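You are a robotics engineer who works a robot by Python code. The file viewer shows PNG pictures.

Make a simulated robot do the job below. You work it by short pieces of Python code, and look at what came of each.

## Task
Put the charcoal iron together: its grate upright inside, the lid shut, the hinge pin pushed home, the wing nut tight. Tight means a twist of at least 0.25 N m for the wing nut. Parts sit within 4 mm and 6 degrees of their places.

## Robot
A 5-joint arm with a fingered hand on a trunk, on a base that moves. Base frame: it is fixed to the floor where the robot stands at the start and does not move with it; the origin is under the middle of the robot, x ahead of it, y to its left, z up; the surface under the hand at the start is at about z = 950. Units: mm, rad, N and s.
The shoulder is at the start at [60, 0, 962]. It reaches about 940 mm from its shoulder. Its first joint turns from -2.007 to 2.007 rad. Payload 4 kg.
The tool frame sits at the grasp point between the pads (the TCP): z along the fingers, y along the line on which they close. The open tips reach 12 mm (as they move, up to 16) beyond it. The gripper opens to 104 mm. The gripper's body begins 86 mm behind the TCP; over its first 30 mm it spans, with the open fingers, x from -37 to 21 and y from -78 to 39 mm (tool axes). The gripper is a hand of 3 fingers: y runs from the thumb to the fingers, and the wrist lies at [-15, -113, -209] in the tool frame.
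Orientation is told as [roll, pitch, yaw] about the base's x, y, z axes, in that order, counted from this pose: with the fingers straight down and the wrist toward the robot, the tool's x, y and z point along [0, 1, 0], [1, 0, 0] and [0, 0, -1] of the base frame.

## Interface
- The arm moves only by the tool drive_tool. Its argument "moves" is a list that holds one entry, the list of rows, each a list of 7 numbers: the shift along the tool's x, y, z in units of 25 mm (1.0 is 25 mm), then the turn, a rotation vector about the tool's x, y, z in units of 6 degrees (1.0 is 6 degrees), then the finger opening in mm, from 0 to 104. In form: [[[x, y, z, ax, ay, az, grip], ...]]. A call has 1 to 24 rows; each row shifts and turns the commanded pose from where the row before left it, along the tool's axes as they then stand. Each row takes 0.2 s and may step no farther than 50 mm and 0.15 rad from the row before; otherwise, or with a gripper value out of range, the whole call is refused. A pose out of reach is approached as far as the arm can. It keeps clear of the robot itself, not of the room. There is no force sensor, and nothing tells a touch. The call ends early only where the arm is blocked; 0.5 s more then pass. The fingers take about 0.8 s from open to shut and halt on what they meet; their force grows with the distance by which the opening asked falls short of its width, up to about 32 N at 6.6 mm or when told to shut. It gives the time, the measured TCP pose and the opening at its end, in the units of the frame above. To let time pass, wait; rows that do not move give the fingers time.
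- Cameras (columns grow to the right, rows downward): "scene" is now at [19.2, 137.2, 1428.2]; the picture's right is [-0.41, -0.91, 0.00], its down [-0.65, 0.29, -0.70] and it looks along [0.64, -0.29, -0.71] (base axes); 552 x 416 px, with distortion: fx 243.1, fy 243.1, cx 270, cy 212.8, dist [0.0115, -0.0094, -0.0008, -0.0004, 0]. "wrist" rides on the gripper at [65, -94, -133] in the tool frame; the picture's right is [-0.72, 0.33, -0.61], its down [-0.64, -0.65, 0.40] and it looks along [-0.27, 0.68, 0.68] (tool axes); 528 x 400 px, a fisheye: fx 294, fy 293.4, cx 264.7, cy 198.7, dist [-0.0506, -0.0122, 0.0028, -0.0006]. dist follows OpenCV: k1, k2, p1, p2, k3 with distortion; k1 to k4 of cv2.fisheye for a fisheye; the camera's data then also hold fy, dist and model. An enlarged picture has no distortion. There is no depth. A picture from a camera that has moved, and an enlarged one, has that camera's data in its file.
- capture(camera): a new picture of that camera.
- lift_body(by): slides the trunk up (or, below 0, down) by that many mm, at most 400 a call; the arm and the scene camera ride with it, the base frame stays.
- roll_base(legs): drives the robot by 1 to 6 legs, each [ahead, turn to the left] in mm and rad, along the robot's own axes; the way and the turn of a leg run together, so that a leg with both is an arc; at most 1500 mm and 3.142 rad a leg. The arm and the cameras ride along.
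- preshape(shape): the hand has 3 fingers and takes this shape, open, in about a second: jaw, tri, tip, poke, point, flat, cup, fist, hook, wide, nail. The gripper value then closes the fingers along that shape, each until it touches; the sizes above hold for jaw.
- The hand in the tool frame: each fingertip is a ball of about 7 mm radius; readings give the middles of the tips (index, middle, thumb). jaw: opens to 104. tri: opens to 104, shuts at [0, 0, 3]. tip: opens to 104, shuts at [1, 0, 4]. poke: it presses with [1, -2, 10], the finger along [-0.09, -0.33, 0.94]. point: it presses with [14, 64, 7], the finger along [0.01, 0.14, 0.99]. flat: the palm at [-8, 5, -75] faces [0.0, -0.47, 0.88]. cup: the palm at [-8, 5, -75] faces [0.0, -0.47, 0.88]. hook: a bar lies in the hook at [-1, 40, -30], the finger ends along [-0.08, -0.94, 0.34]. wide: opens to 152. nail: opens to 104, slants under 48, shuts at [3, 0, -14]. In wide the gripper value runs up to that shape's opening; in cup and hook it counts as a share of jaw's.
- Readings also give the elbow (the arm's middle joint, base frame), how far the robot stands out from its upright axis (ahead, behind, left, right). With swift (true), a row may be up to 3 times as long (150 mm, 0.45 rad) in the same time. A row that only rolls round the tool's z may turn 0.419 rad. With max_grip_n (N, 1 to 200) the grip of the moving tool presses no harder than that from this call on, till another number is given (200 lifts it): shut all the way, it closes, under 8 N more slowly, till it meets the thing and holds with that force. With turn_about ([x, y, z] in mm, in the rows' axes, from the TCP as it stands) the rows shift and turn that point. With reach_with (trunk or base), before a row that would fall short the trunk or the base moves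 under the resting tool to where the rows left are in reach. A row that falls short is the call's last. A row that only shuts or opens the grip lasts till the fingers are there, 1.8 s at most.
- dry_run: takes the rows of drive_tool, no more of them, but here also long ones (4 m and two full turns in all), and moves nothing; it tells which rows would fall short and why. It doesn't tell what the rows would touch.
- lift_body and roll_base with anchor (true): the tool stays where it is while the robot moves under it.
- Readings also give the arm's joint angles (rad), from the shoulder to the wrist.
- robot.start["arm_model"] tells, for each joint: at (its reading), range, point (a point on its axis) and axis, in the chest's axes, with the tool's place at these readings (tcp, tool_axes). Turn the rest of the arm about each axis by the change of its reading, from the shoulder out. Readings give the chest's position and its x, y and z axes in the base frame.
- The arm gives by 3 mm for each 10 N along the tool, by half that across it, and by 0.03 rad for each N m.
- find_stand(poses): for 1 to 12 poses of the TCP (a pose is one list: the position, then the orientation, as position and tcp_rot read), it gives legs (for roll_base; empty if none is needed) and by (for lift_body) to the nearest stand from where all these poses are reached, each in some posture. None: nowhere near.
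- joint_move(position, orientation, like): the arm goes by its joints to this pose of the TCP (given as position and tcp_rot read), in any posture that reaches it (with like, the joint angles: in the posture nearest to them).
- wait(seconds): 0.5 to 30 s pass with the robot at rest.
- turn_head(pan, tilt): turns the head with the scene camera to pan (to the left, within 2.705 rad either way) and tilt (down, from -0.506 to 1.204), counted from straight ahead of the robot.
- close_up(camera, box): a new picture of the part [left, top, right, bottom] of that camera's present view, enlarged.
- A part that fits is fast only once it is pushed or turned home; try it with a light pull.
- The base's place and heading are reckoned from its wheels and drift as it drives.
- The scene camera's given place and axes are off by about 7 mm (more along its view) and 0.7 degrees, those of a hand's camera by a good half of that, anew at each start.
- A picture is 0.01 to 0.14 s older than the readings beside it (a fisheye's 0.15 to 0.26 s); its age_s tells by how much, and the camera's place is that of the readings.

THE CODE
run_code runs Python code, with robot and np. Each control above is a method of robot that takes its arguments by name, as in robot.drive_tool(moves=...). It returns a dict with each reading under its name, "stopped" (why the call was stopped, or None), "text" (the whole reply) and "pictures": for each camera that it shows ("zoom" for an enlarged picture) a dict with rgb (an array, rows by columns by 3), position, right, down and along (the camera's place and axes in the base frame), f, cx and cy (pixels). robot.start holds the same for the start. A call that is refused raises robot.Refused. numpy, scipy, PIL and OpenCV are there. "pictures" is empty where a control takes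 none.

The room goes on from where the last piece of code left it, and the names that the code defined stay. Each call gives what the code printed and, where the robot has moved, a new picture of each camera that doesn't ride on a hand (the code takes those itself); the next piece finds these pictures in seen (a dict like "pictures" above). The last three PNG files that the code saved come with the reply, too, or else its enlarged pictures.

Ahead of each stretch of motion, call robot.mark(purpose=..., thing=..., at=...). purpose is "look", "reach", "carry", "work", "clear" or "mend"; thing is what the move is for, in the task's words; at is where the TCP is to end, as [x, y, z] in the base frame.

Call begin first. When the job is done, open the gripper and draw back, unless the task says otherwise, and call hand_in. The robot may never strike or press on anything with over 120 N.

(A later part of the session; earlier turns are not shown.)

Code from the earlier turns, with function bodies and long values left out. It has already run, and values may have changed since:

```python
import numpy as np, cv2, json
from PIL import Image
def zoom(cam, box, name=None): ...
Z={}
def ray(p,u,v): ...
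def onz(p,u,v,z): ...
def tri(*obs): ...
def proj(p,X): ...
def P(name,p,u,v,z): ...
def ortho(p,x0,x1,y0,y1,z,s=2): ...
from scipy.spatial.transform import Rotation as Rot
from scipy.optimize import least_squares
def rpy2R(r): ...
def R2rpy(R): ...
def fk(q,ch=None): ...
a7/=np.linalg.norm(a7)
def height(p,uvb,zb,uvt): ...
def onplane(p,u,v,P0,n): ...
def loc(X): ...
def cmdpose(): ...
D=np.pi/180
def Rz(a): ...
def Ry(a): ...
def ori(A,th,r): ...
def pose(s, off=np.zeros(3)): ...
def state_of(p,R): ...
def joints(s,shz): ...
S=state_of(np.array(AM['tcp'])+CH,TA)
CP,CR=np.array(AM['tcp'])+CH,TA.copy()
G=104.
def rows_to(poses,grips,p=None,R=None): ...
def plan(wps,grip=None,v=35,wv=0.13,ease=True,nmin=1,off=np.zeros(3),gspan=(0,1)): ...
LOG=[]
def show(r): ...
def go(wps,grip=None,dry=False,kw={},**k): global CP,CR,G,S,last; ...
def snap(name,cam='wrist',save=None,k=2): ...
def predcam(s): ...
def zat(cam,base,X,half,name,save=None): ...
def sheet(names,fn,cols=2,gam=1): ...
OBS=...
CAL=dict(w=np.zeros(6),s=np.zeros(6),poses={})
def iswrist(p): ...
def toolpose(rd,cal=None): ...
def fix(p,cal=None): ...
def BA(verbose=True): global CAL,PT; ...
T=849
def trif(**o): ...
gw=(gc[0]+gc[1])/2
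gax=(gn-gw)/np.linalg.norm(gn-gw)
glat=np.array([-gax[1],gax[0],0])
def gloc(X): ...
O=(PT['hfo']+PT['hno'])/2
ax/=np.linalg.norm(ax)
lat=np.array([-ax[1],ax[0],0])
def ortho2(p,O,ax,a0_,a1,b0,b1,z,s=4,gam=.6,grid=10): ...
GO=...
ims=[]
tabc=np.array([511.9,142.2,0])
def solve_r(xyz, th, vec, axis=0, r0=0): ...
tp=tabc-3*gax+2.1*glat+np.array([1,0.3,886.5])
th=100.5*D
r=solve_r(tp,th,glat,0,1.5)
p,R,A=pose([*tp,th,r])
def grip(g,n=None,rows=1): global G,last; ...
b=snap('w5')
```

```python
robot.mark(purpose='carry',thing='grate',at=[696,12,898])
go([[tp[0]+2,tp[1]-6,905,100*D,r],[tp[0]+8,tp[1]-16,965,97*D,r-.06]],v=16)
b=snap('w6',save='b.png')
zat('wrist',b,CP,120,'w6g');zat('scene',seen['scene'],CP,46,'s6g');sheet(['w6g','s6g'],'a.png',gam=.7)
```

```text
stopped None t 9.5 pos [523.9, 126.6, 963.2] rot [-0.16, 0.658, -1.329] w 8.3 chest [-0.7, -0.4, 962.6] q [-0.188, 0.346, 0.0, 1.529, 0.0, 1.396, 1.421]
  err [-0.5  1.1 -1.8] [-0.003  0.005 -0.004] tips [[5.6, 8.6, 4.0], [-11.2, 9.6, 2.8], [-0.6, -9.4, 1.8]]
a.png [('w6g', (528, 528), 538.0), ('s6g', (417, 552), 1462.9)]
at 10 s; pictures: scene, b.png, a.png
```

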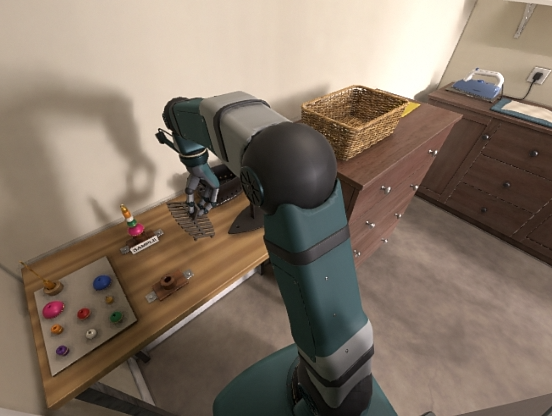

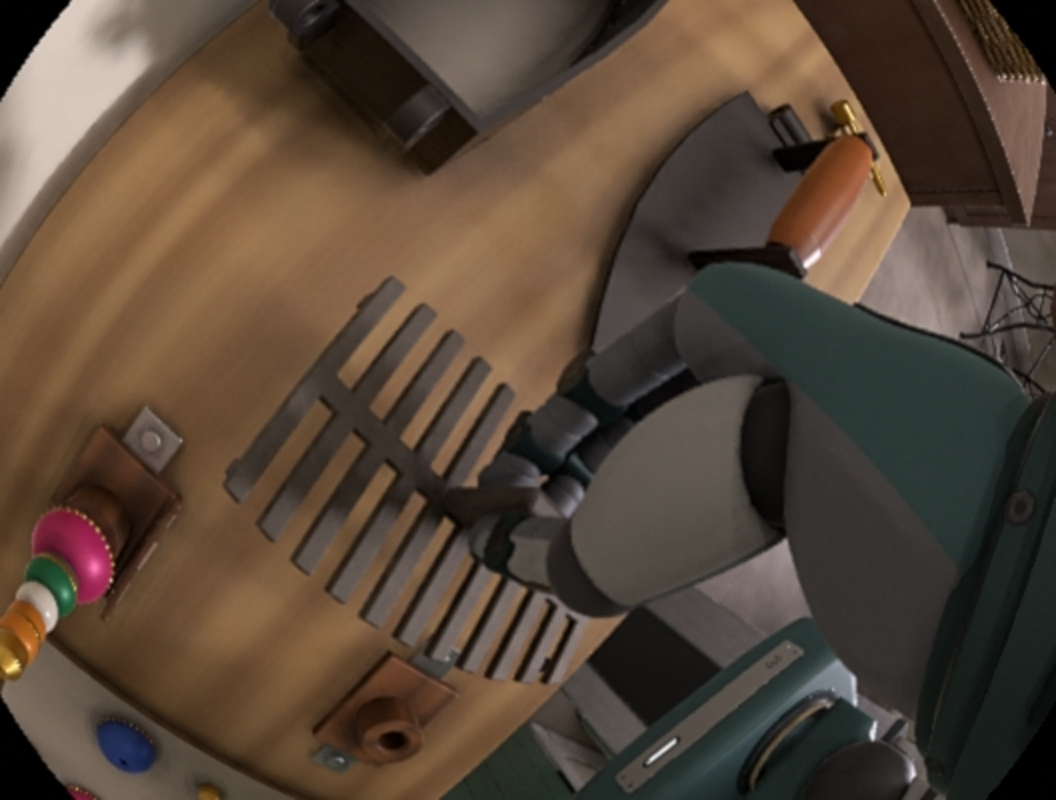

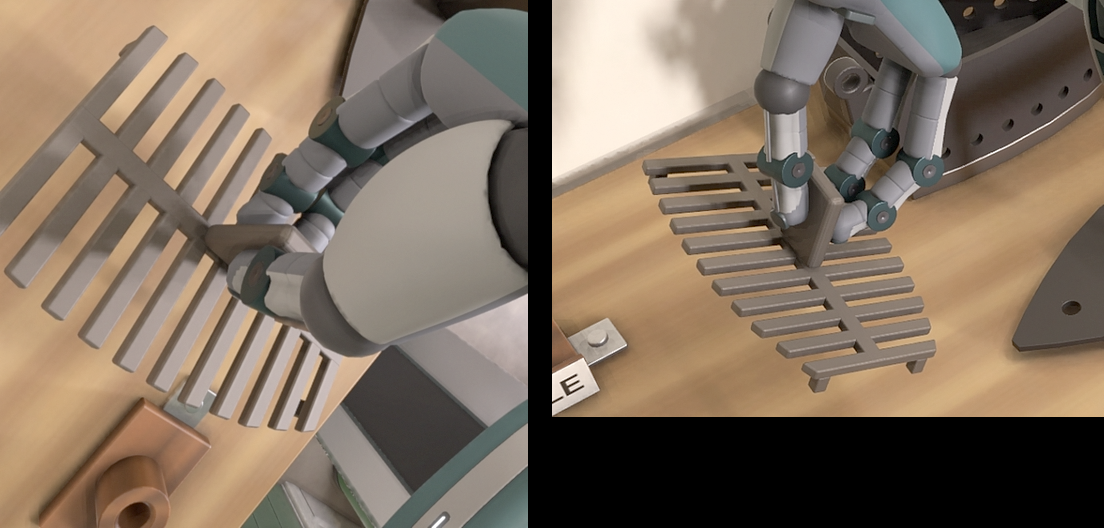

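```python
def hw(a): return np.interp(a,GO[:,0],GO[:,1])
def fitpose(obs,p0,R0_):
    C={k:fix(k) for k,_,_ in obs}
    def res(x):
        R=Rot.from_rotvec(x[3:]).as_matrix()@R0_
        return np.concatenate([proj(C[k],p0+x[:3]+R@np.array(m,float))[0]-uv for k,m,uv in obs])
    s=least_squares(res,np.zeros(6),x_scale=[1,1,1,.01,.01,.01],loss='soft_l1',f_scale=2)
    print('res',res(s.x).round(1))
    return p0+s.x[:3],Rot.from_rotvec(s.x[3:]).as_matrix()@R0_
def draw(nm,segs,p,R,gam=.7,k=2,col=(0,255,0)):
    c=fix(nm); im=cv2.resize((255*(c['rgb']/255.)**gam).astype(np.uint8),None,fx=k,fy=k,interpolation=cv2.INTER_CUBIC)
    for sg in segs:
        uv=(proj(c,p+np.array(sg,float)@R.T)+.5)*k-.5
        cv2.polylines(im,[np.round(uv*16).astype(np.int32)],False,col,1,cv2.LINE_AA,4)
    return im
GSEG=[]
for i in range(11):
    a=13.8*i; b_=a+6.3; GSEG.append([[a,-hw(a),0],[a,hw(a),0],[b_,hw(b_),0],[b_,-hw(b_),0],[a,-hw(a),0]])
obs=[('w6g',(0,41.4,0),(152,26)),('w6g',(6.3,42.7,0),(167,36))]+[('w6g',(13.8*i,-hw(13.8*i),0),uv) for i,uv in zip(range(1,11),[(5,272),(43,307),(78,337),(112,360),(147,383),(181,401),(213,415),(241,423),(271,427),(298,428)])]
obs+=[('s6g',(0,-41.4,0),(91,161)),('s6g',(144.3,-30.2,0),(256,372)),('s6g',(144.3,30.2,0),(384,349))]
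Rg0=np.stack([gax,glat,[0,0,1]],1)
pg,Rg=fitpose(obs,gw+[8,-16,78],Rg0)
pt,Rt=toolpose(last); gp,gR=Rt.T@(pg-pt),Rt.T@Rg; print(gp,gR.T,'tcp in grate',Rg.T@(pt-pg),'roll axis in grate',gR.T@a7)
Image.fromarray(draw('w6g',GSEG,pg,Rg)).save('a.png');Image.fromarray(draw('s6g',GSEG,pg,Rg)).save('b.png')
def best_state(op,oR,Pw,Rw,s0,w=(1,1,1),ref=np.zeros(3)):
    # object pose (op,oR) in the tool; wanted world pose Pw,Rw; ref: object point put exactly
    off=op+oR@ref; X=Pw+Rw@ref
    def res(x):
        p,R,A=pose([*X,*x],off); return Rot.from_matrix(Rw.T@R@oR).as_rotvec()*w
    s=least_squares(res,s0); p,R,A=pose([*X,*s.x],off)
    return np.r_[p,s.x],Rot.from_matrix(Rw.T@R@oR).as_rotvec()
Rb=np.stack([ax,lat,[0,0,1]],1); Ob=np.array([O[0],O[1],0])
s,e=best_state(gp,gR,Ob+6.3*ax+[0,0,950],Rb,[60*D,-.3],w=(1,1,5),ref=np.array([72,0,0.]));print(s,s[3]/D,e/D)
```

```text
res [-0.5 -0.2 -0.4  1.8 -0.4  0.4 -0.9  0.   0.9 -0.7  1.8  2.   0.7 -0.3 -1.4 -0.3 -2.2 -1.4 -0.1 -0.5 -1.7  1.6 -1.   2.1  3.7 -1.5 11.  -0.4  4.5
 -0.8]
[69.814 -0.314  7.508] [[-0.971  0.066  0.229]
 [ 0.021  0.981 -0.194]
 [-0.237 -0.183 -0.954]] tcp in grate [66.104  0.267 23.677] roll axis in grate [ 0.223  0.436 -0.872]
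[694.505  14.299 974.152   1.072  -0.29 ] 61.44099336253643 [1.526 5.837 0.121]
at 10 s; pictures: a.png, b.png
```

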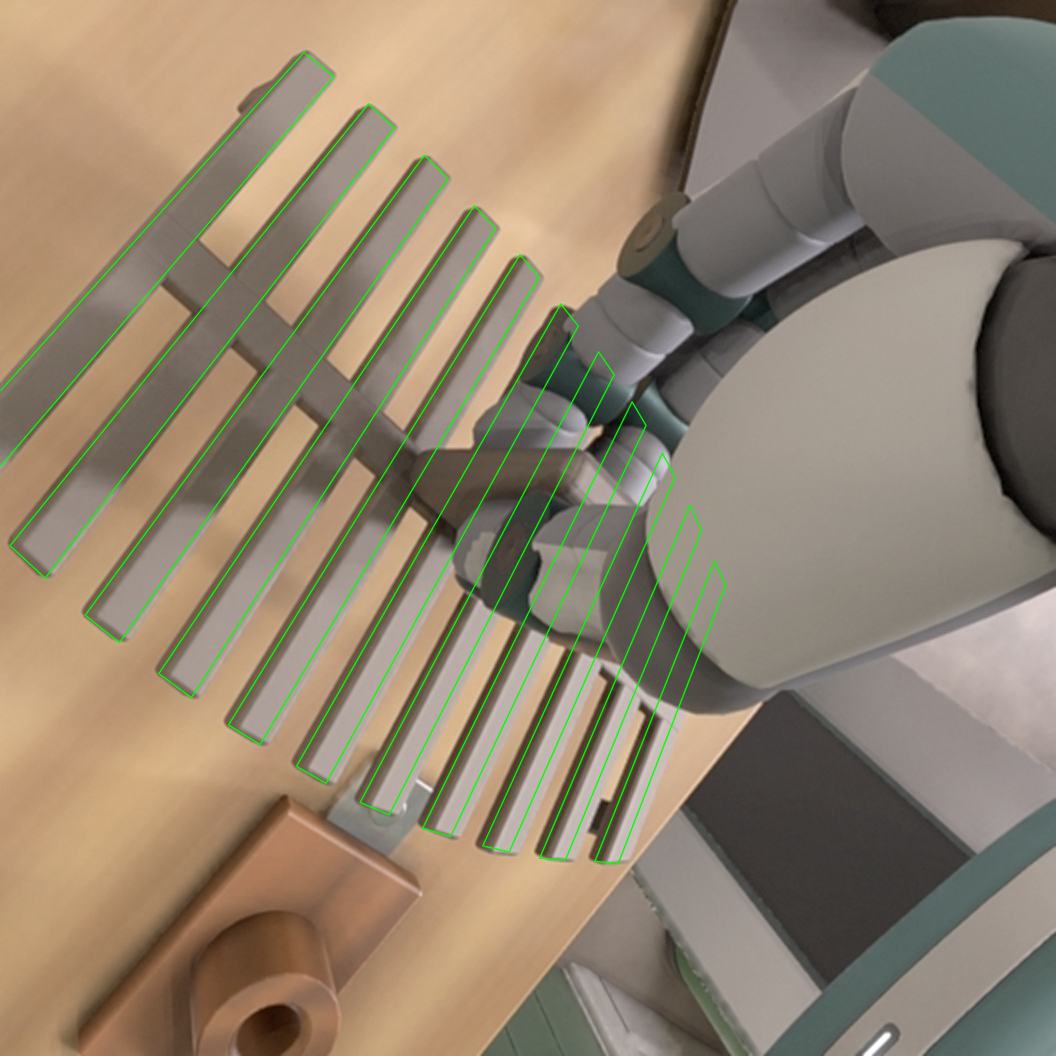

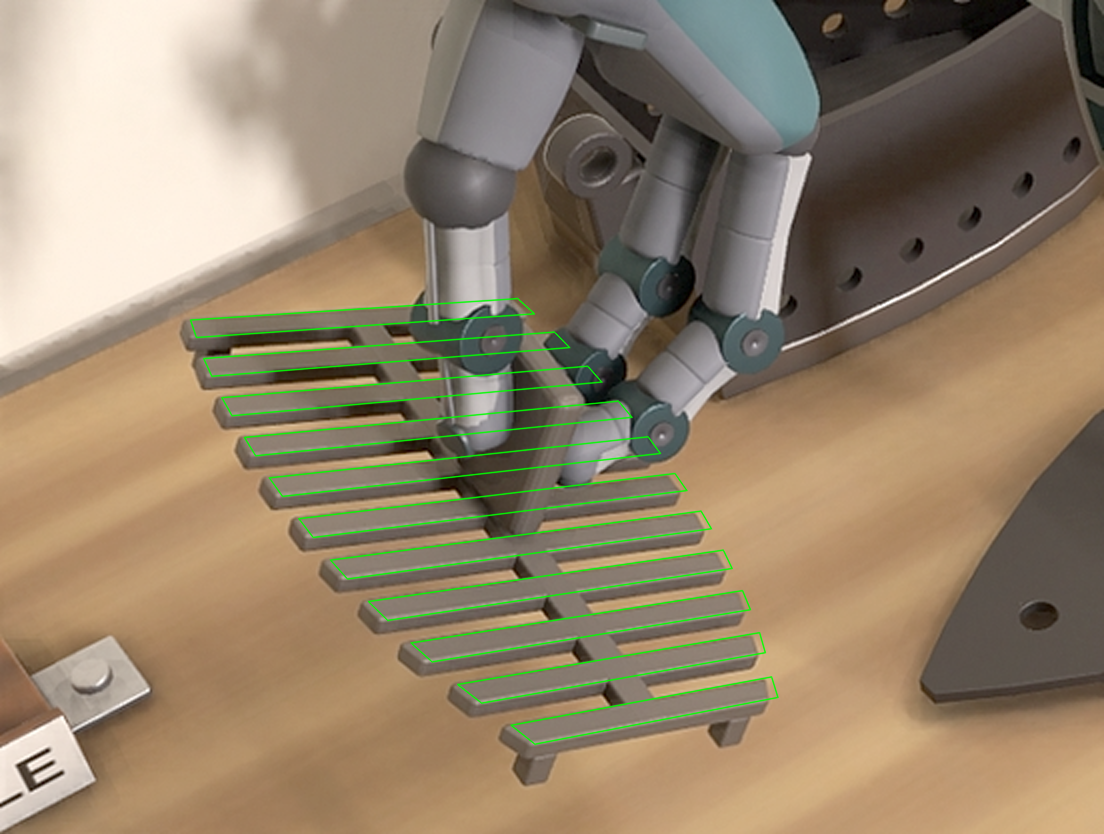

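```python
c=onz(fix('w1corner'),270,256,T); print('far corner',c,loc(c))
wps=[[560,95,1012,88*D,1.0],[640,40,1015,70*D,.15],[694,14,985,60*D,-.29]]
go(wps,dry=True)
go(wps,kw=dict(max_grip_n=20),wv=.11)
b=snap('w7',save='b.png')
zat('wrist',b,CP+[0,0,-30],150,'w7g');zat('scene',seen['scene'],CP+[0,0,-30],46,'s7g');sheet(['w7g','s7g'],'a.png',gam=.7)
```

```text
far corner [ 847.706 -191.787  849.   ] [316.7  85.9 849. ]
16 every row is in reach
fingertips at the last pose, as now bent (base frame): [[700.0, 21.0, 979.0], [706.0, 5.0, 982.0], [685.0, 11.0, 984.0]]
stopped None t 13.7 pos [693.0, 13.1, 983.6] rot [-0.148, 0.138, 0.248] w 6.1 chest [-0.8, -0.4, 962.6] q [-0.014, 0.494, 0.0, 1.279, 0.0, 0.841, -0.291]
  err [-1.  -0.9 -1.4] [-0.003 -0.002  0.001] tips [[5.4, 8.1, 3.2], [-10.2, 7.1, 3.0], [-0.6, -9.4, 1.8]]
a.png [('w7g', (528, 528), 374.3), ('s7g', (417, 552), 1461.5)]
at 14 s; pictures: scene, b.png, a.png
```

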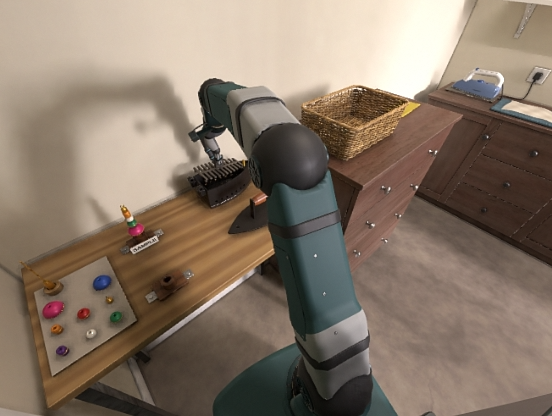

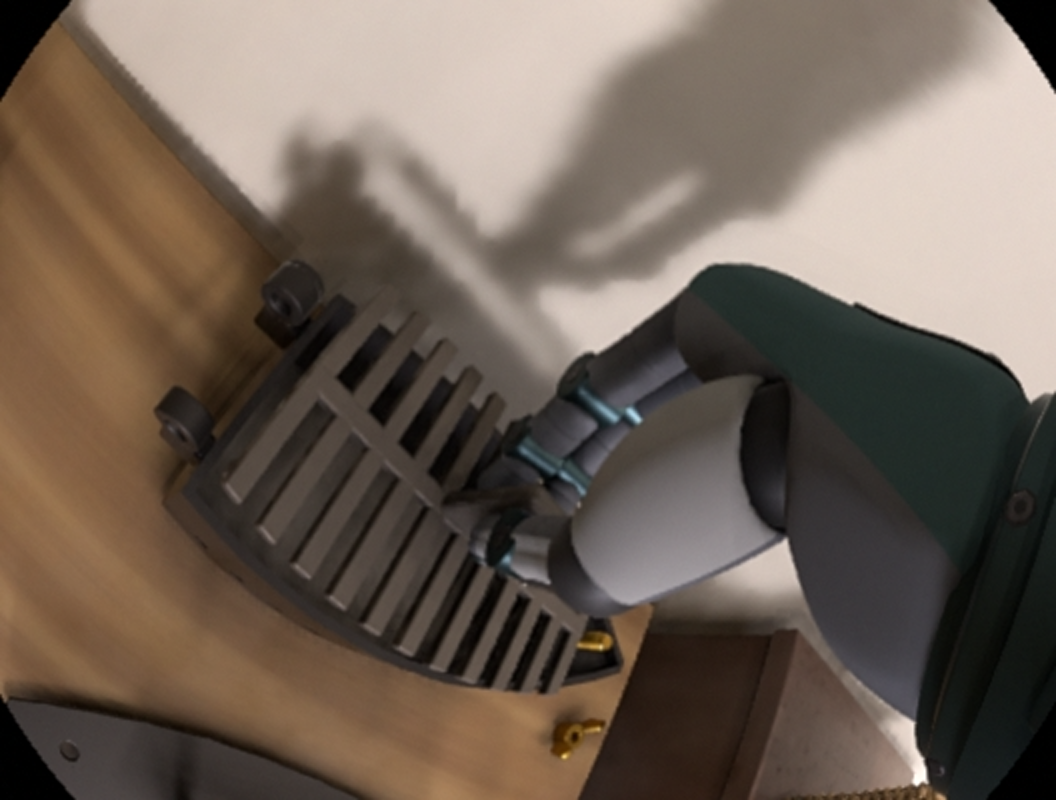

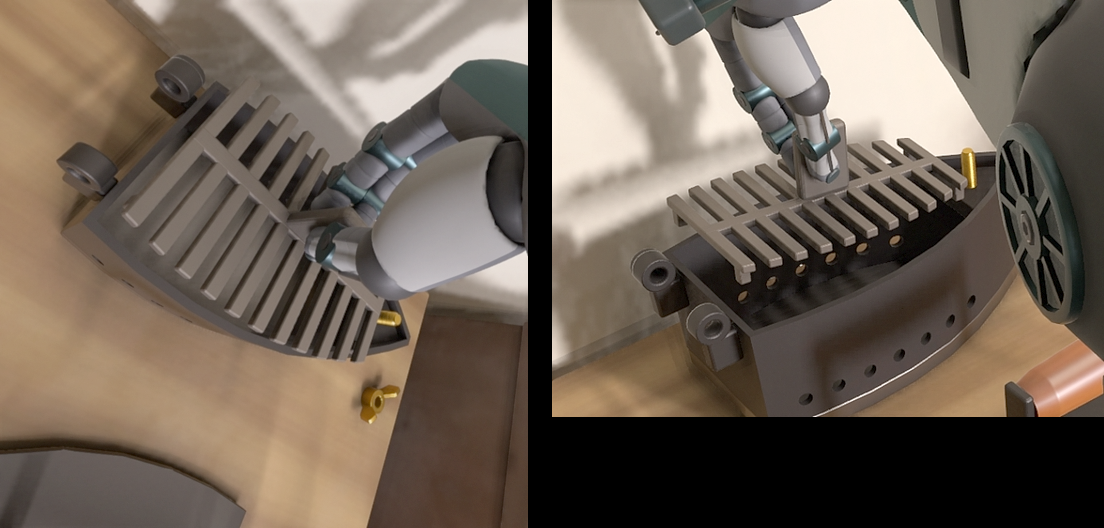

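```python
zat('wrist',b,[673,86,945],85,'w7a');zat('wrist',b,[690,-55,945],70,'w7b');zat('scene',seen['scene'],[700,15,950],34,'s7g')
pt,Rt=toolpose(last); pg,Rg=pt+Rt@gp,Rt@gR
BSEG=[[[0,46.7,929],[0,-46.7,929]],[[4,43.4,929],[4,-43.4,929]],[[175.3,0,921],[175.3,0,944.8]]]
def draw2(nm,items,gam=.6,k=2):
    c=fix(nm); im=cv2.resize((255*(c['rgb']/255.)**gam).astype(np.uint8),None,fx=k,fy=k,interpolation=cv2.INTER_CUBIC)
    for segs,p,R,col in items:
      for sg in segs:
        uv=(proj(c,p+np.array(sg,float)@R.T)+.5)*k-.5
        cv2.polylines(im,[np.round(uv*16).astype(np.int32)],False,col,1,cv2.LINE_AA,4)
    return im
for nm,fn in (('w7a','a.png'),('w7b','b.png'),('s7g','c.png')):
    Image.fromarray(draw2(nm,[(GSEG,pg,Rg,(0,255,0)),(BSEG,Ob,Rb,(255,0,0))])).save(fn)
```

```text
at 14 s; pictures: a.png, b.png, c.png
```

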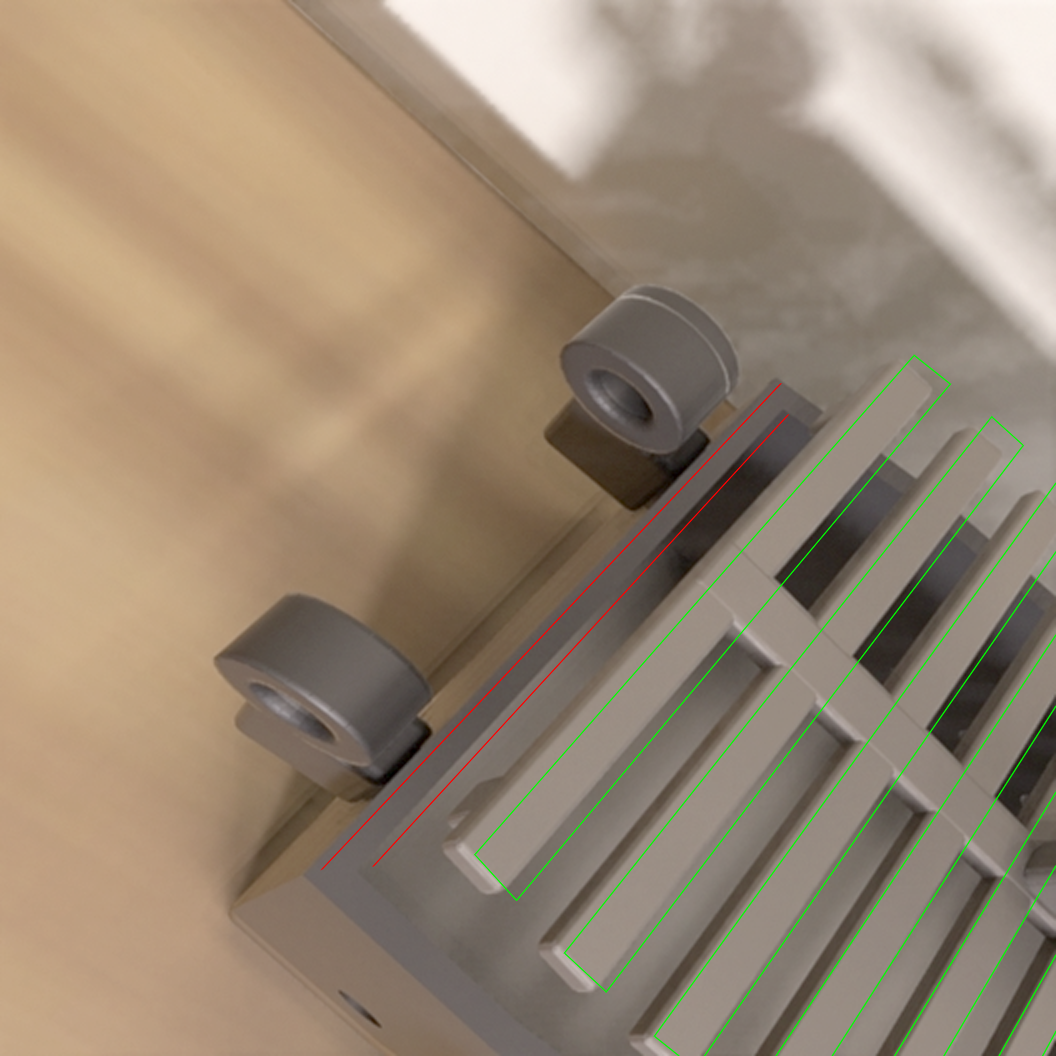

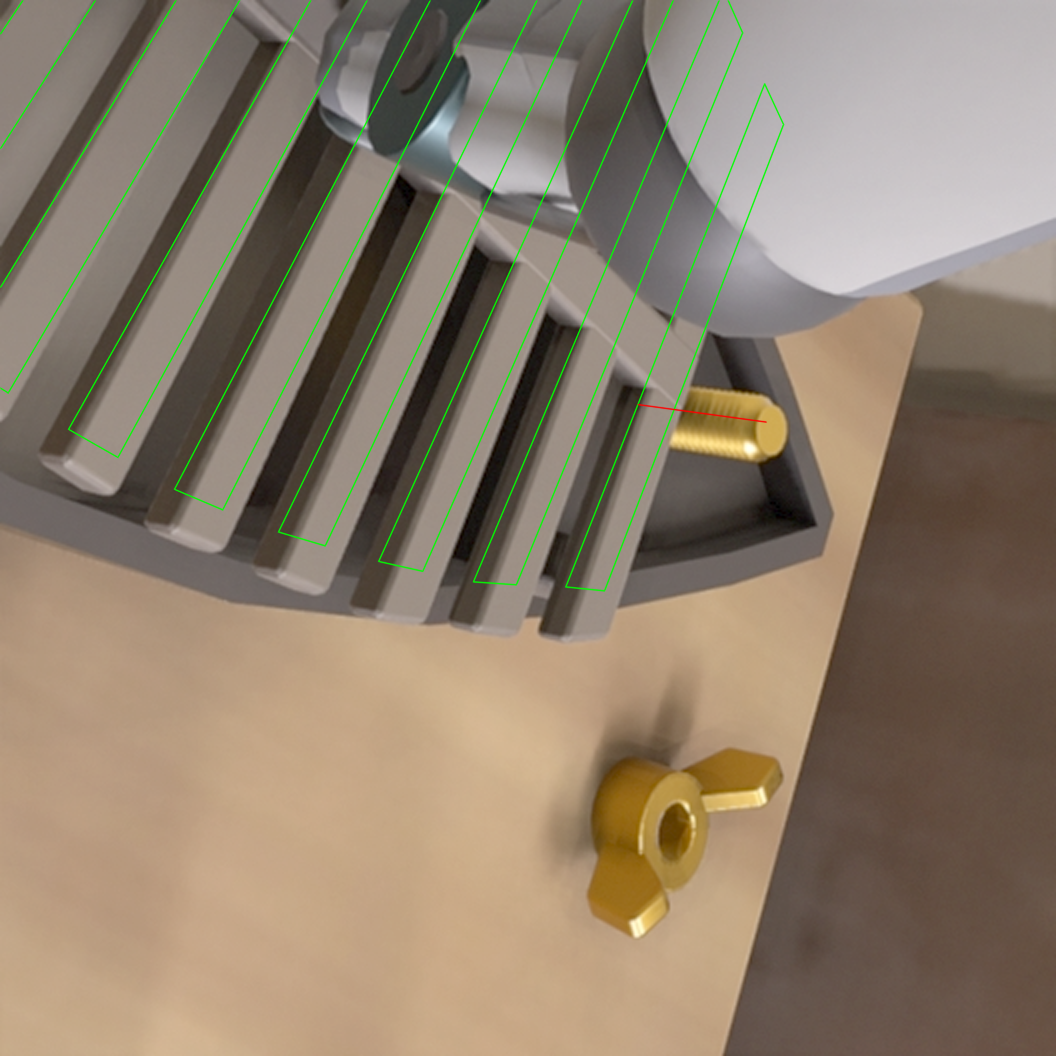

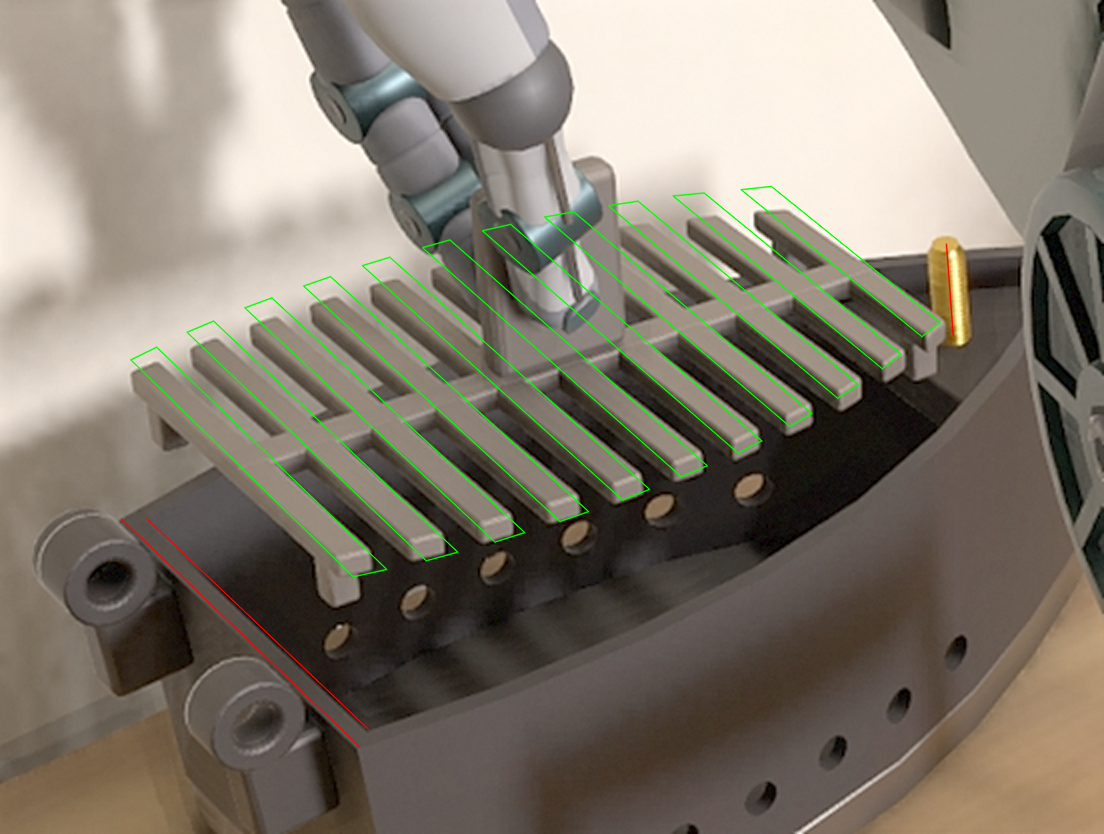

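```python
def h_(u,v): return ((u+.5)/2-.5,(v+.5)/2-.5)
for n,k,uv in [('hno','w7a',(302,874)),('hfo','w7a',(778,378)),('hfi','w7a',(785,409)),('hnb','w7a',(231,914)),('stud','w7b',(769,429)),('nose_in','w7b',(818,525)),('nose_f','w7b',(833,515)),('nose_n','w7b',(822,555)),('nut','w7b',(678,831)),('stud','s7g',(945,243)),('hno','s7g',(357,745))]: OBS[n][k]=h_(*uv)
BA(False); print(CAL['poses'])
def bodyframe():
    global O,ax,lat,Ob,Rb
    O=(PT['hfo']+PT['hno'])/2; N=(PT['nose_f']+PT['nose_n'])/2; ax=N-O; ax[2]=0; ax/=np.linalg.norm(ax); lat=np.array([-ax[1],ax[0],0]); Rb=np.stack([ax,lat,[0,0,1]],1); Ob=np.array([O[0],O[1],0]); print('O',O,np.arctan2(lat[1],lat[0]),'stud',PT['stud'],loc(PT['stud']))
bodyframe()
obs=[('w7a',(0,41.4,0),(906,358)),('w7a',(6.3,42.7,0),(937,388)),('w7a',(0,-41.4,0),(458,843)),('w7a',(6.3,-42.7,0),(501,888)),('w7a',(13.8,-44.3,0),(553,940)),('w7a',(20.1,-45.1,0),(594,984)),
('w7b',(69,-47,0),(60,457)),('w7b',(75.3,-46.7,0),(115,490)),('w7b',(138,-32.3,0),(558,635)),('w7b',(144.3,-30.2,0),(607,634)),('w7b',(110.4,-41.3,0),(375,609)),('w7b',(96.6,-44.2,0),(275,570)),
('s7g',(0,41.4,0),(131,371)),('s7g',(6.3,42.7,0),(156,360)),('s7g',(0,-41.4,0),(342,560)),('s7g',(6.3,-42.7,0),(372,554)),('s7g',(138,32.3,0),(753,213)),('s7g',(144.3,30.2,0),(783,210)),('s7g',(144.3,-30.2,0),(946,326)),('s7g',(138,-32.3,0),(926,337))]
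obs=[(k,m,h_(*uv)) for k,m,uv in obs]
pg,Rg=fitpose(obs,pg,Rg)
print('in body',Rb.T@(pg-Ob),Rb.T@(pg+Rg@[144.3,0,0]-Ob),Rot.from_matrix(Rb.T@Rg).as_rotvec()/D)
gp,gR=CR.T@(pg-CP),CR.T@Rg; print(gp,'tcp in grate',Rg.T@(CP-pg),'roll axis in grate',gR.T@a7)
for z in (945,915,873):
    s,e=best_state(gp,gR,Ob+6.5*ax+[0,0,z],Rb,[60*D,-.3],w=(1,1,5),ref=np.array([72,0,0.]));print(s,s[3]/D,e/D)
print(S)
```

```text
cost 35.33060201698706 w [0.567 0.025 2.553 0.005 0.002 0.002] s [ 1.284  1.839  5.351 -0.002  0.005 -0.013]
('nose_n', 'w1nose', array([0.5, 3.9]))
('scr1', 'w3grate', array([-3.1,  0.5]))
('tip0', 's1hand', array([0.4, 2.7]))
('tip0', 'w2lidn', array([-0.5, -4.7]))
{0.0: array([ 0.01 ,  0.053,  0.101,  0.   , -0.   , -0.001]), 1.9: array([-0.063, -0.222, -0.44 , -0.004,  0.   ,  0.   ]), 4.0: array([-0.028,  0.442,  0.275,  0.   , -0.001,  0.001]), 5.6: array([-0.498, -0.099,  1.319,  0.   , -0.   , -0.001]), 13.7: array([ 0.693, -0.079, -0.831,  0.   ,  0.   , -0.   ])}
O [672.163  86.044 930.417] 0.29745920029533784 stud [723.444 -81.272 945.759] [175.   -0.  945.8]
res [-2.2 -0.5 -0.1 -0.4  0.9 -2.1  0.6  0.2 -1.1  3.  -0.2  2.2  0.5 -0.5 -2.  -1.2  1.9 -0.7 -3.6  2.6 -0.1 -2.3 -0.3  0.   1.2  0.1  2.  -0.2 -1.3
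 -0.9  0.8 -1.5  0.3 -0.6  0.5 -0.9  0.2 -0.9  0.5 -0.2]
in body [  6.883  -1.156 968.01 ] [150.383  -4.962 953.319] [-2.382  5.875 -1.392]
[70.068 -1.914  7.385] tcp in grate [66.264  1.704 23.956] roll axis in grate [ 0.214  0.52  -0.827]
[695.182  15.182 969.333   0.98   -0.314] 56.13131224040821 [1.083 4.116 0.104]
[695.182  15.182 939.333   0.98   -0.314] 56.13131224040821 [1.083 4.116 0.104]
[695.182  15.182 897.333   0.98   -0.314] 56.13131224040821 [1.083 4.116 0.104]
[694.     14.    985.      1.047  -0.29 ]
at 14 s; pictures: none, as the robot has not moved
```

```python
def gstate(z,da=0,db=0,dyaw=0):
    return best_state(gp,gR,Ob+(6.5+da)*ax+db*lat+[0,0,z],Rz(dyaw)@Rb,[60*D,-.3],w=(1,1,5),ref=np.array([72,0,0.]))[0]
go([gstate(953),gstate(942)],v=8,wv=.04)
b=snap('w8')
zat('wrist',b,[673,86,935],75,'w8a');zat('wrist',b,[690,-55,935],70,'w8b');zat('scene',seen['scene'] if False else robot.capture(camera='scene')['pictures']['scene'],[700,15,940],34,'s8g')
pg,Rg=CP+CR@gp,CR@gR
BSEG=[[[0,46.7,930.3],[0,-46.7,930.3]],[[4,43.4,930.3],[4,-43.4,930.3]],[[175,0,922],[175,0,945.8]]]
for nm,fn in (('w8a','a.png'),('w8b','b.png'),('s8g','c.png')):
    Image.fromarray(draw2(nm,[(GSEG,pg,Rg,(0,255,0)),(BSEG,Ob,Rb,(255,0,0))])).save(fn)
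```

```text
stopped None t 15.2 pos [696.2, 15.6, 964.8] rot [-0.173, 0.074, 0.266] w 6.1 chest [-0.6, -0.4, 962.6] q [-0.017, 0.464, 0.0, 1.401, 0.0, 0.681, -0.311]
  err [ 1.   0.4 -1.5] [ 0.001 -0.002 -0.002] tips [[5.4, 8.1, 3.2], [-10.2, 7.1, 3.0], [-0.6, -9.4, 1.8]]
at 15 s; pictures: scene, a.png, b.png, c.png
```

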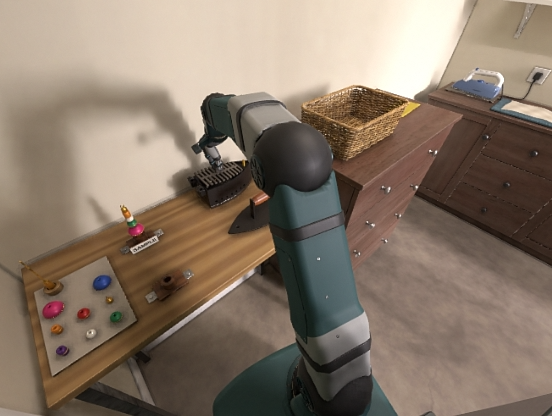

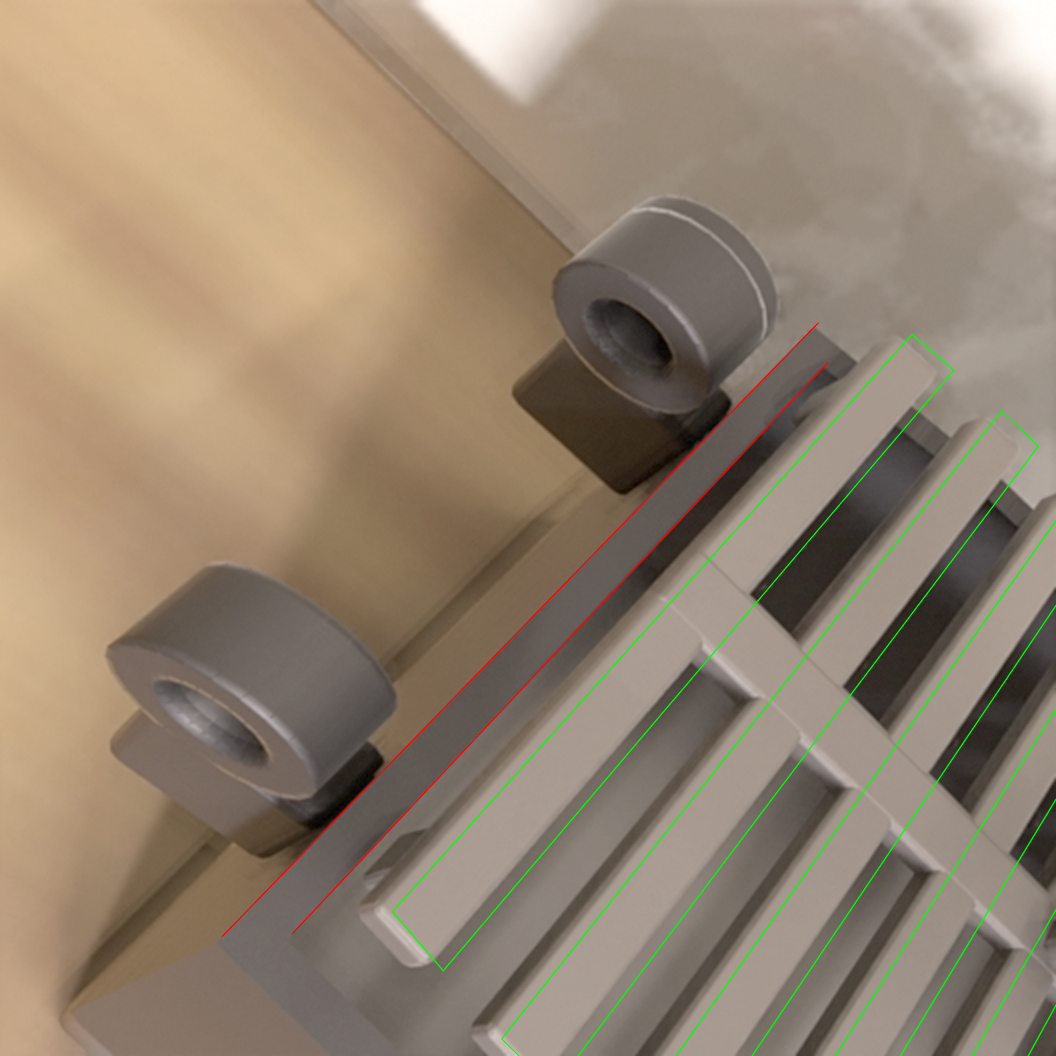

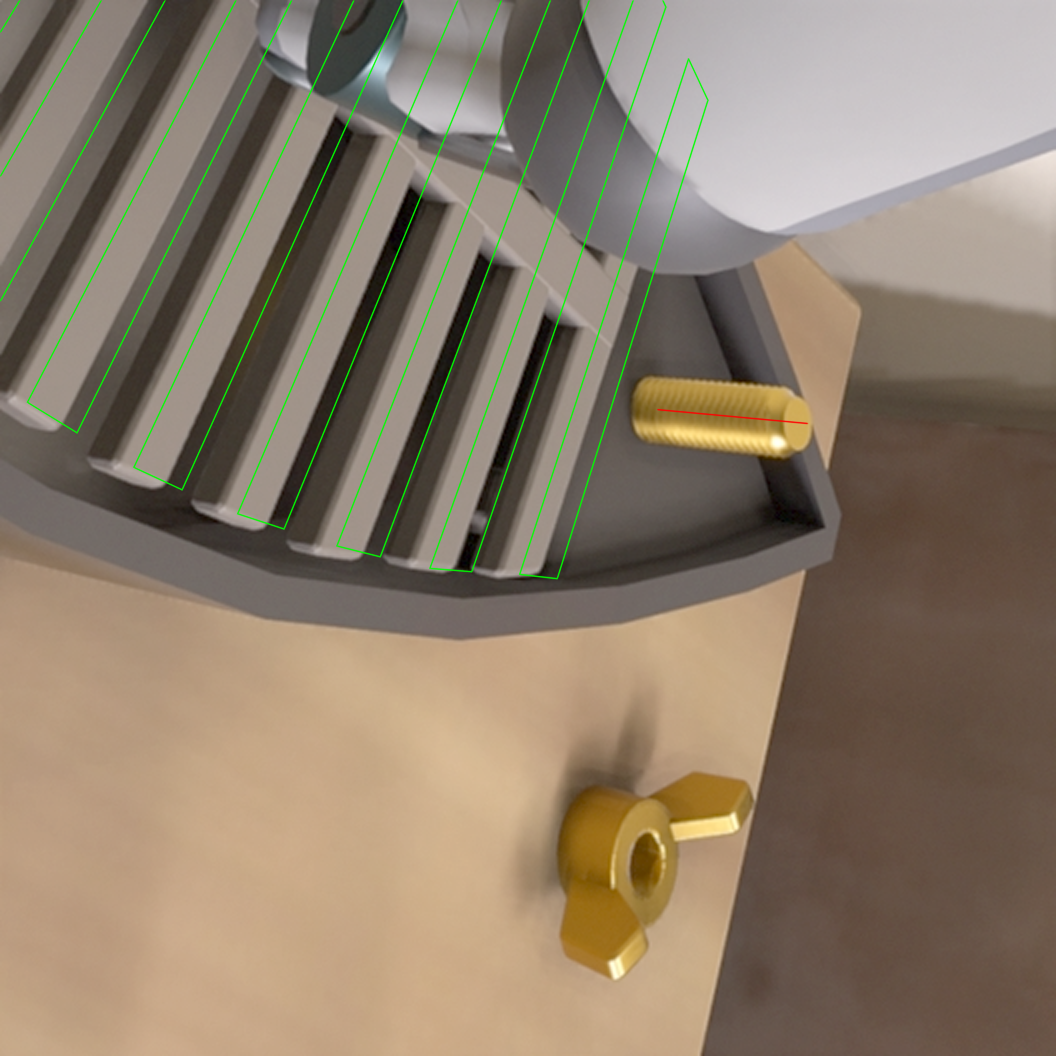

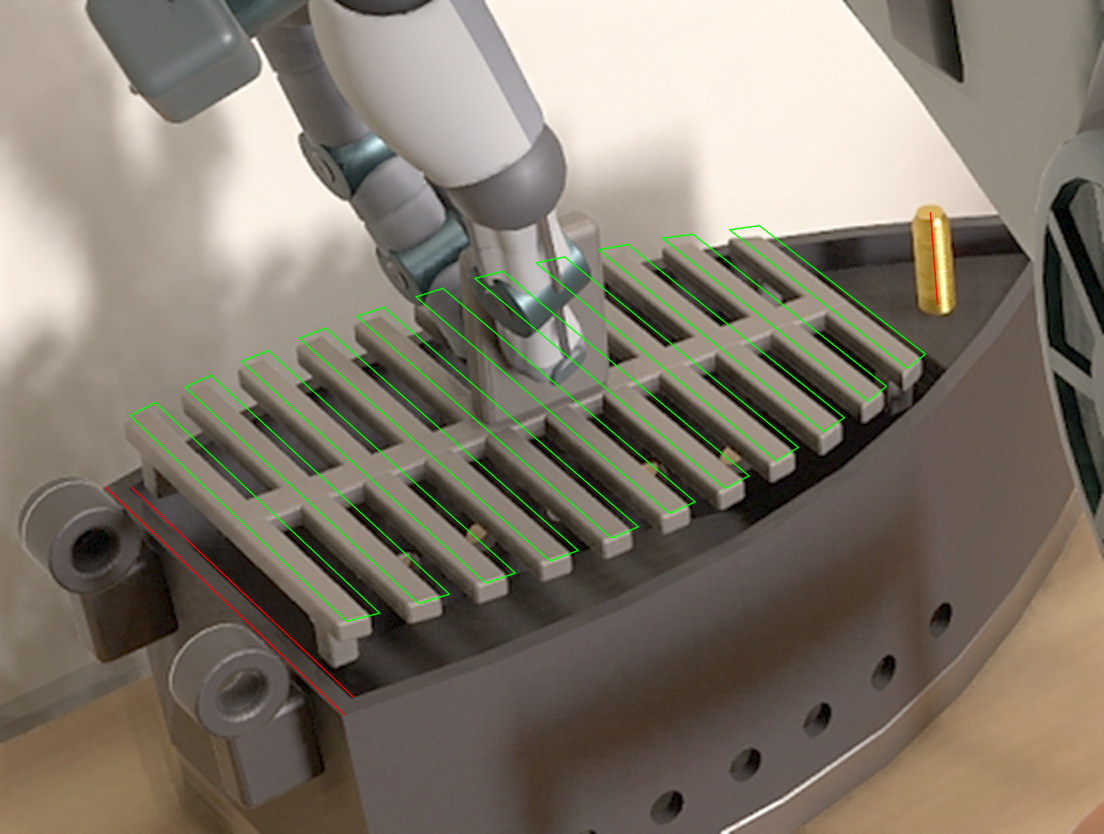

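```python
print(loc(onplane(fix('w2body'),*proj(fix('w2body'),Ob+50*ax+23*lat+[0,0,929])[0],Ob+49.7*lat,lat)))
go([gstate(936,da=1),gstate(922,da=1)],v=7,ease=False)
if not last['stopped'] and last['position'][2]-CP[2]<2:
    go([gstate(880,da=.8),gstate(873,da=.8)],v=10,kw=dict(max_grip_n=10))
b=snap('w9')
zat('wrist',b,[690,30,890],130,'w9a');zat('scene',robot.capture(camera='scene')['pictures']['scene'],[700,15,920],34,'s9g')
pg,Rg=CP+CR@gp,CR@gR
for nm,fn in (('w9a','a.png'),('s9g','c.png')):
    Image.fromarray(draw2(nm,[(GSEG,pg,Rg,(0,255,0)),(BSEG,Ob,Rb,(255,0,0))])).save(fn)
```

```text
[ 60.8  49.7 862.9]
stopped None t 16.2 pos [695.4, 14.5, 945.2] rot [-0.173, 0.074, 0.266] w 6.1 chest [-0.7, -0.4, 962.6] q [-0.017, 0.475, 0.0, 1.44, 0.0, 0.632, -0.311]
  err [-0.1  0.3 -1.1] [ 0.002 -0.002 -0.002] tips [[5.4, 8.1, 3.2], [-10.2, 7.1, 3.0], [-0.6, -9.4, 1.8]]
stopped None t 17.7 pos [695.7, 15.3, 899.3] rot [-0.174, 0.072, 0.266] w 6.2 chest [-0.9, -0.4, 962.7] q [-0.017, 0.518, 0.0, 1.511, 0.0, 0.517, -0.311]
  err [0.3 0.9 2. ] [ 0.001 -0.004 -0.002] tips [[5.1, 7.4, 3.0], [-11.7, 8.3, 2.2], [-0.3, -9.6, 2.4]]
at 18 s; pictures: scene, a.png, c.png
```

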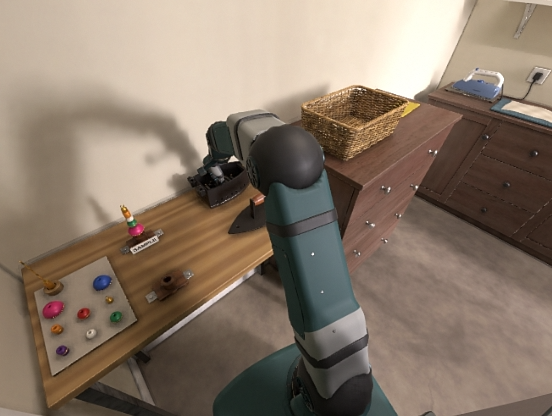

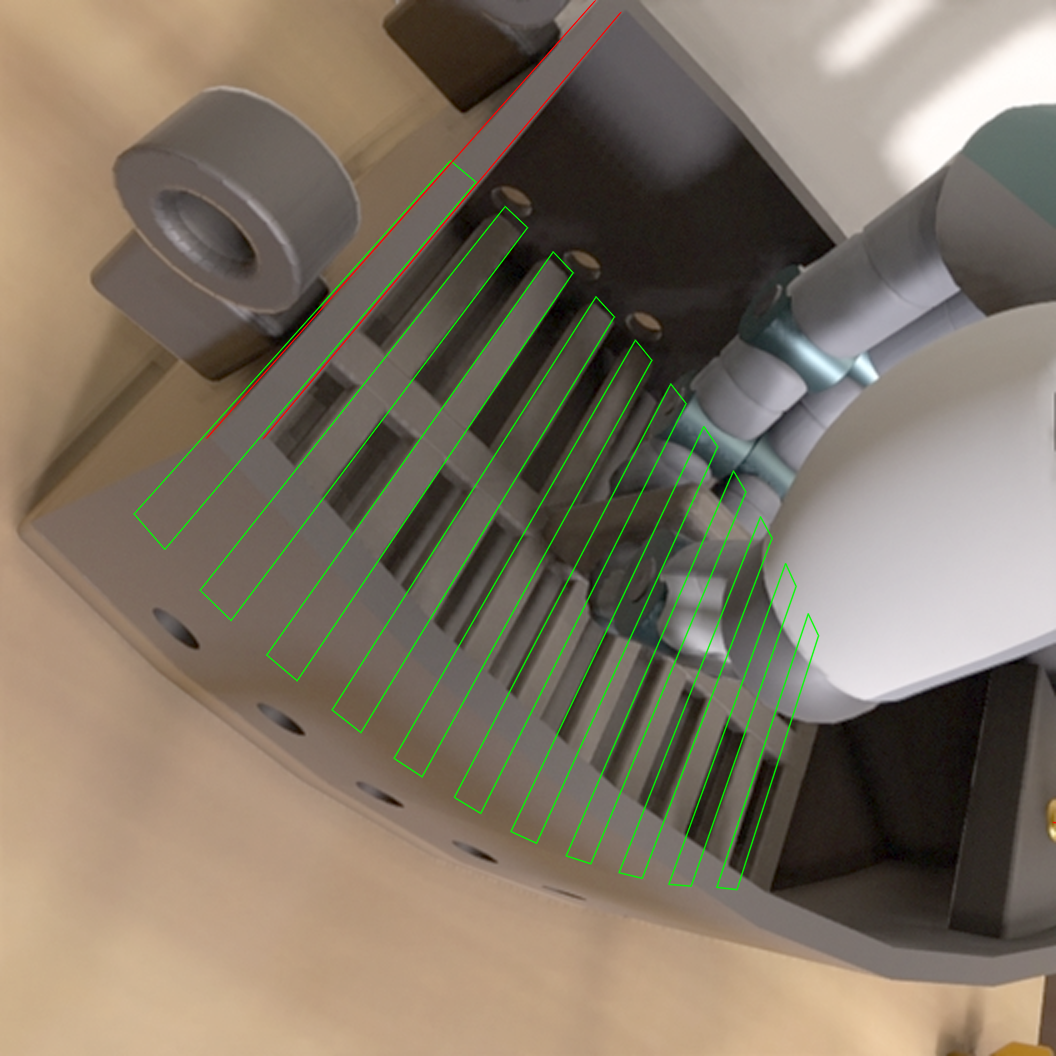

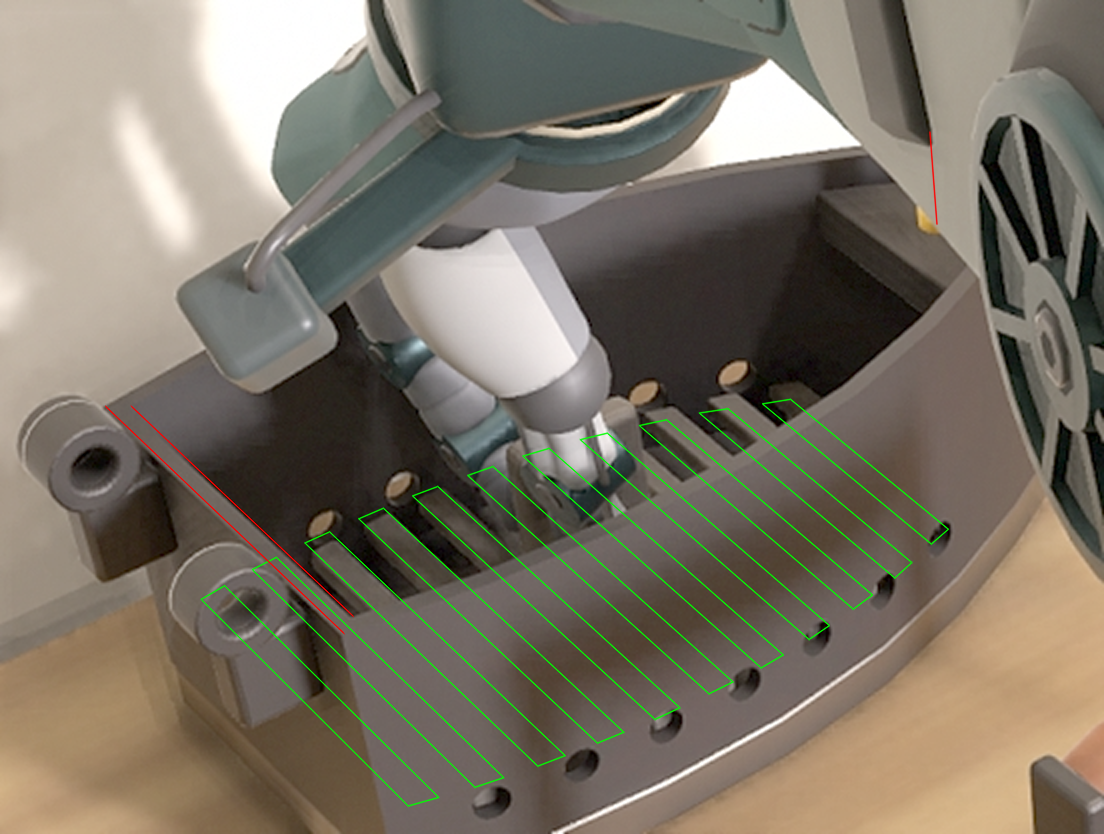

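```python
LH=(PT['lidhn']+PT['lidhf'])/2; lax=PT['lidhole']-LH; print(PT['lidhn'],PT['lidhf'],PT['lidhole'],np.linalg.norm(lax)); lax[2]=0; lax/=np.linalg.norm(lax); llat=np.array([-lax[1],lax[0],0])
def lloc(X): return np.array([(X-LH)@lax,(X-LH)@llat,X[2]]).round(1)
print(np.arctan2(lax[1],lax[0])-np.pi/2)
X,e=trif(w1lidh=(260,322),k2=(228,25));print('post2 top',lloc(X),e)
X,e=trif(w1lidn=(434,175),lid=(179,171));print('post1 top',lloc(X),e)
c=fix('lid')
def raydist_pts(c,uv,P0,d):
    o,r=ray(c,*uv); n=np.cross(r,d); n/=np.linalg.norm(n); return n,(o-P0)@n
# two silhouette lines of the barrel at its middle
n1,d1=raydist_pts(c,(243,113),LH,lax); n2,d2=raydist_pts(c,(267,168),LH,lax)
print(n1,d1,n2,d2,'radius',abs(d1-d2)/2,'z',LH[2]+(d1+d2)/(n1[2]+n2[2]))
def side(p,P0,ax_,a0_,a1,z0,z1,s=4,gam=.6,grid=10):
    aa=np.arange(a0_,a1,1/s); zz=np.arange(z1,z0,-1/s); ZZ,AA=np.meshgrid(zz,aa,indexing='ij')
    X=P0+AA.reshape(-1,1)*ax_; X[:,2]=ZZ.ravel()
    uv=proj(p,X).reshape(*AA.shape,2).astype(np.float32); im=cv2.remap(p['rgb'],uv[...,0],uv[...,1],cv2.INTER_CUBIC)
    im=(255*(im/255.)**gam).astype(np.uint8); ov=im.copy()
    for a in np.arange(np.ceil(a0_/grid)*grid,a1,grid): cv2.line(ov,(int(round((a-a0_)*s)),0),(int(round((a-a0_)*s)),im.shape[0]),(0,255,255) if a%50 else (255,255,0),1)
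    for b in np.arange(np.ceil(z0/grid)*grid,z1,grid): cv2.line(ov,(0,int(round((z1-b)*s))),(im.shape[1],int(round((z1-b)*s))),(0,255,255) if b%50 else (255,255,0),1)
    return cv2.addWeighted(im,.75,ov,.25,0)
Image.fromarray(np.vstack([side(c,LH,lax,-40,220,830,960),ortho2(fix('w1'),LH,lax,-40,220,-60,60,920)])).save('a.png')
for nm,uvs in (('w1lidh',[(303,686-528),(403,821-528),(347,867-528),(247,730-528)]),):
    for zz in (862,865): print([lloc(onz(fix(nm),*uv,zz)).tolist() for uv in uvs])
print('lid knuckle hole',[lloc(onplane(fix('k2'),357,246,LH+llat*bb,llat)).tolist() for bb in (19,20,21)])
X,e=trif(w7a=h_(621,396),w8a=h_(630,336),h2=(170,165),s8g=h_(95,546),w2heel=(779-528,283),w3heel=(679-528,42));print('far knuckle face',loc(X),e)
X,e=trif(w7a=h_(292,711),w8a=h_(211,722),h2=(288,281),s8g=h_(245,685),w9a=h_(207,234));print('near knuckle face',loc(X),e)
```

```text
[ 520.252 -162.29   859.408] [ 609.117 -132.586  857.981] [509.182  18.764 859.777] 175.2276343819888
0.3223029883687585
post2 top [ 15.2   0.3 935.3] [0.2, 0.2]
post1 top [114.8  -0.1 934. ] [0.3, 0.3]
[0.706 0.236 0.668] 59.75669334502848 [0.735 0.245 0.632] 26.72381559521589 radius 16.516438874906296 z 925.1975615246982
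[[-21.9, -22.4, 862.0], [-22.3, 22.4, 862.0], [-3.9, 22.7, 862.0], [-3.8, -21.8, 862.0]]
[[-21.5, -22.4, 865.0], [-21.8, 22.1, 865.0], [-3.6, 22.4, 865.0], [-3.5, -21.8, 865.0]]
lid knuckle hole [[-16.9, 19.0, 855.0], [-15.8, 20.0, 856.4], [-14.7, 21.0, 857.8]]
far knuckle face [-13.4  23.3 935.3] [0.5, 0.6, 0.5, 0.3, 0.3, 0.4]
near knuckle face [-13.2 -34.4 935.6] [0.2, 0.5, 1.1, 0.8, 0.6]
at 18 s; pictures: a.png
```

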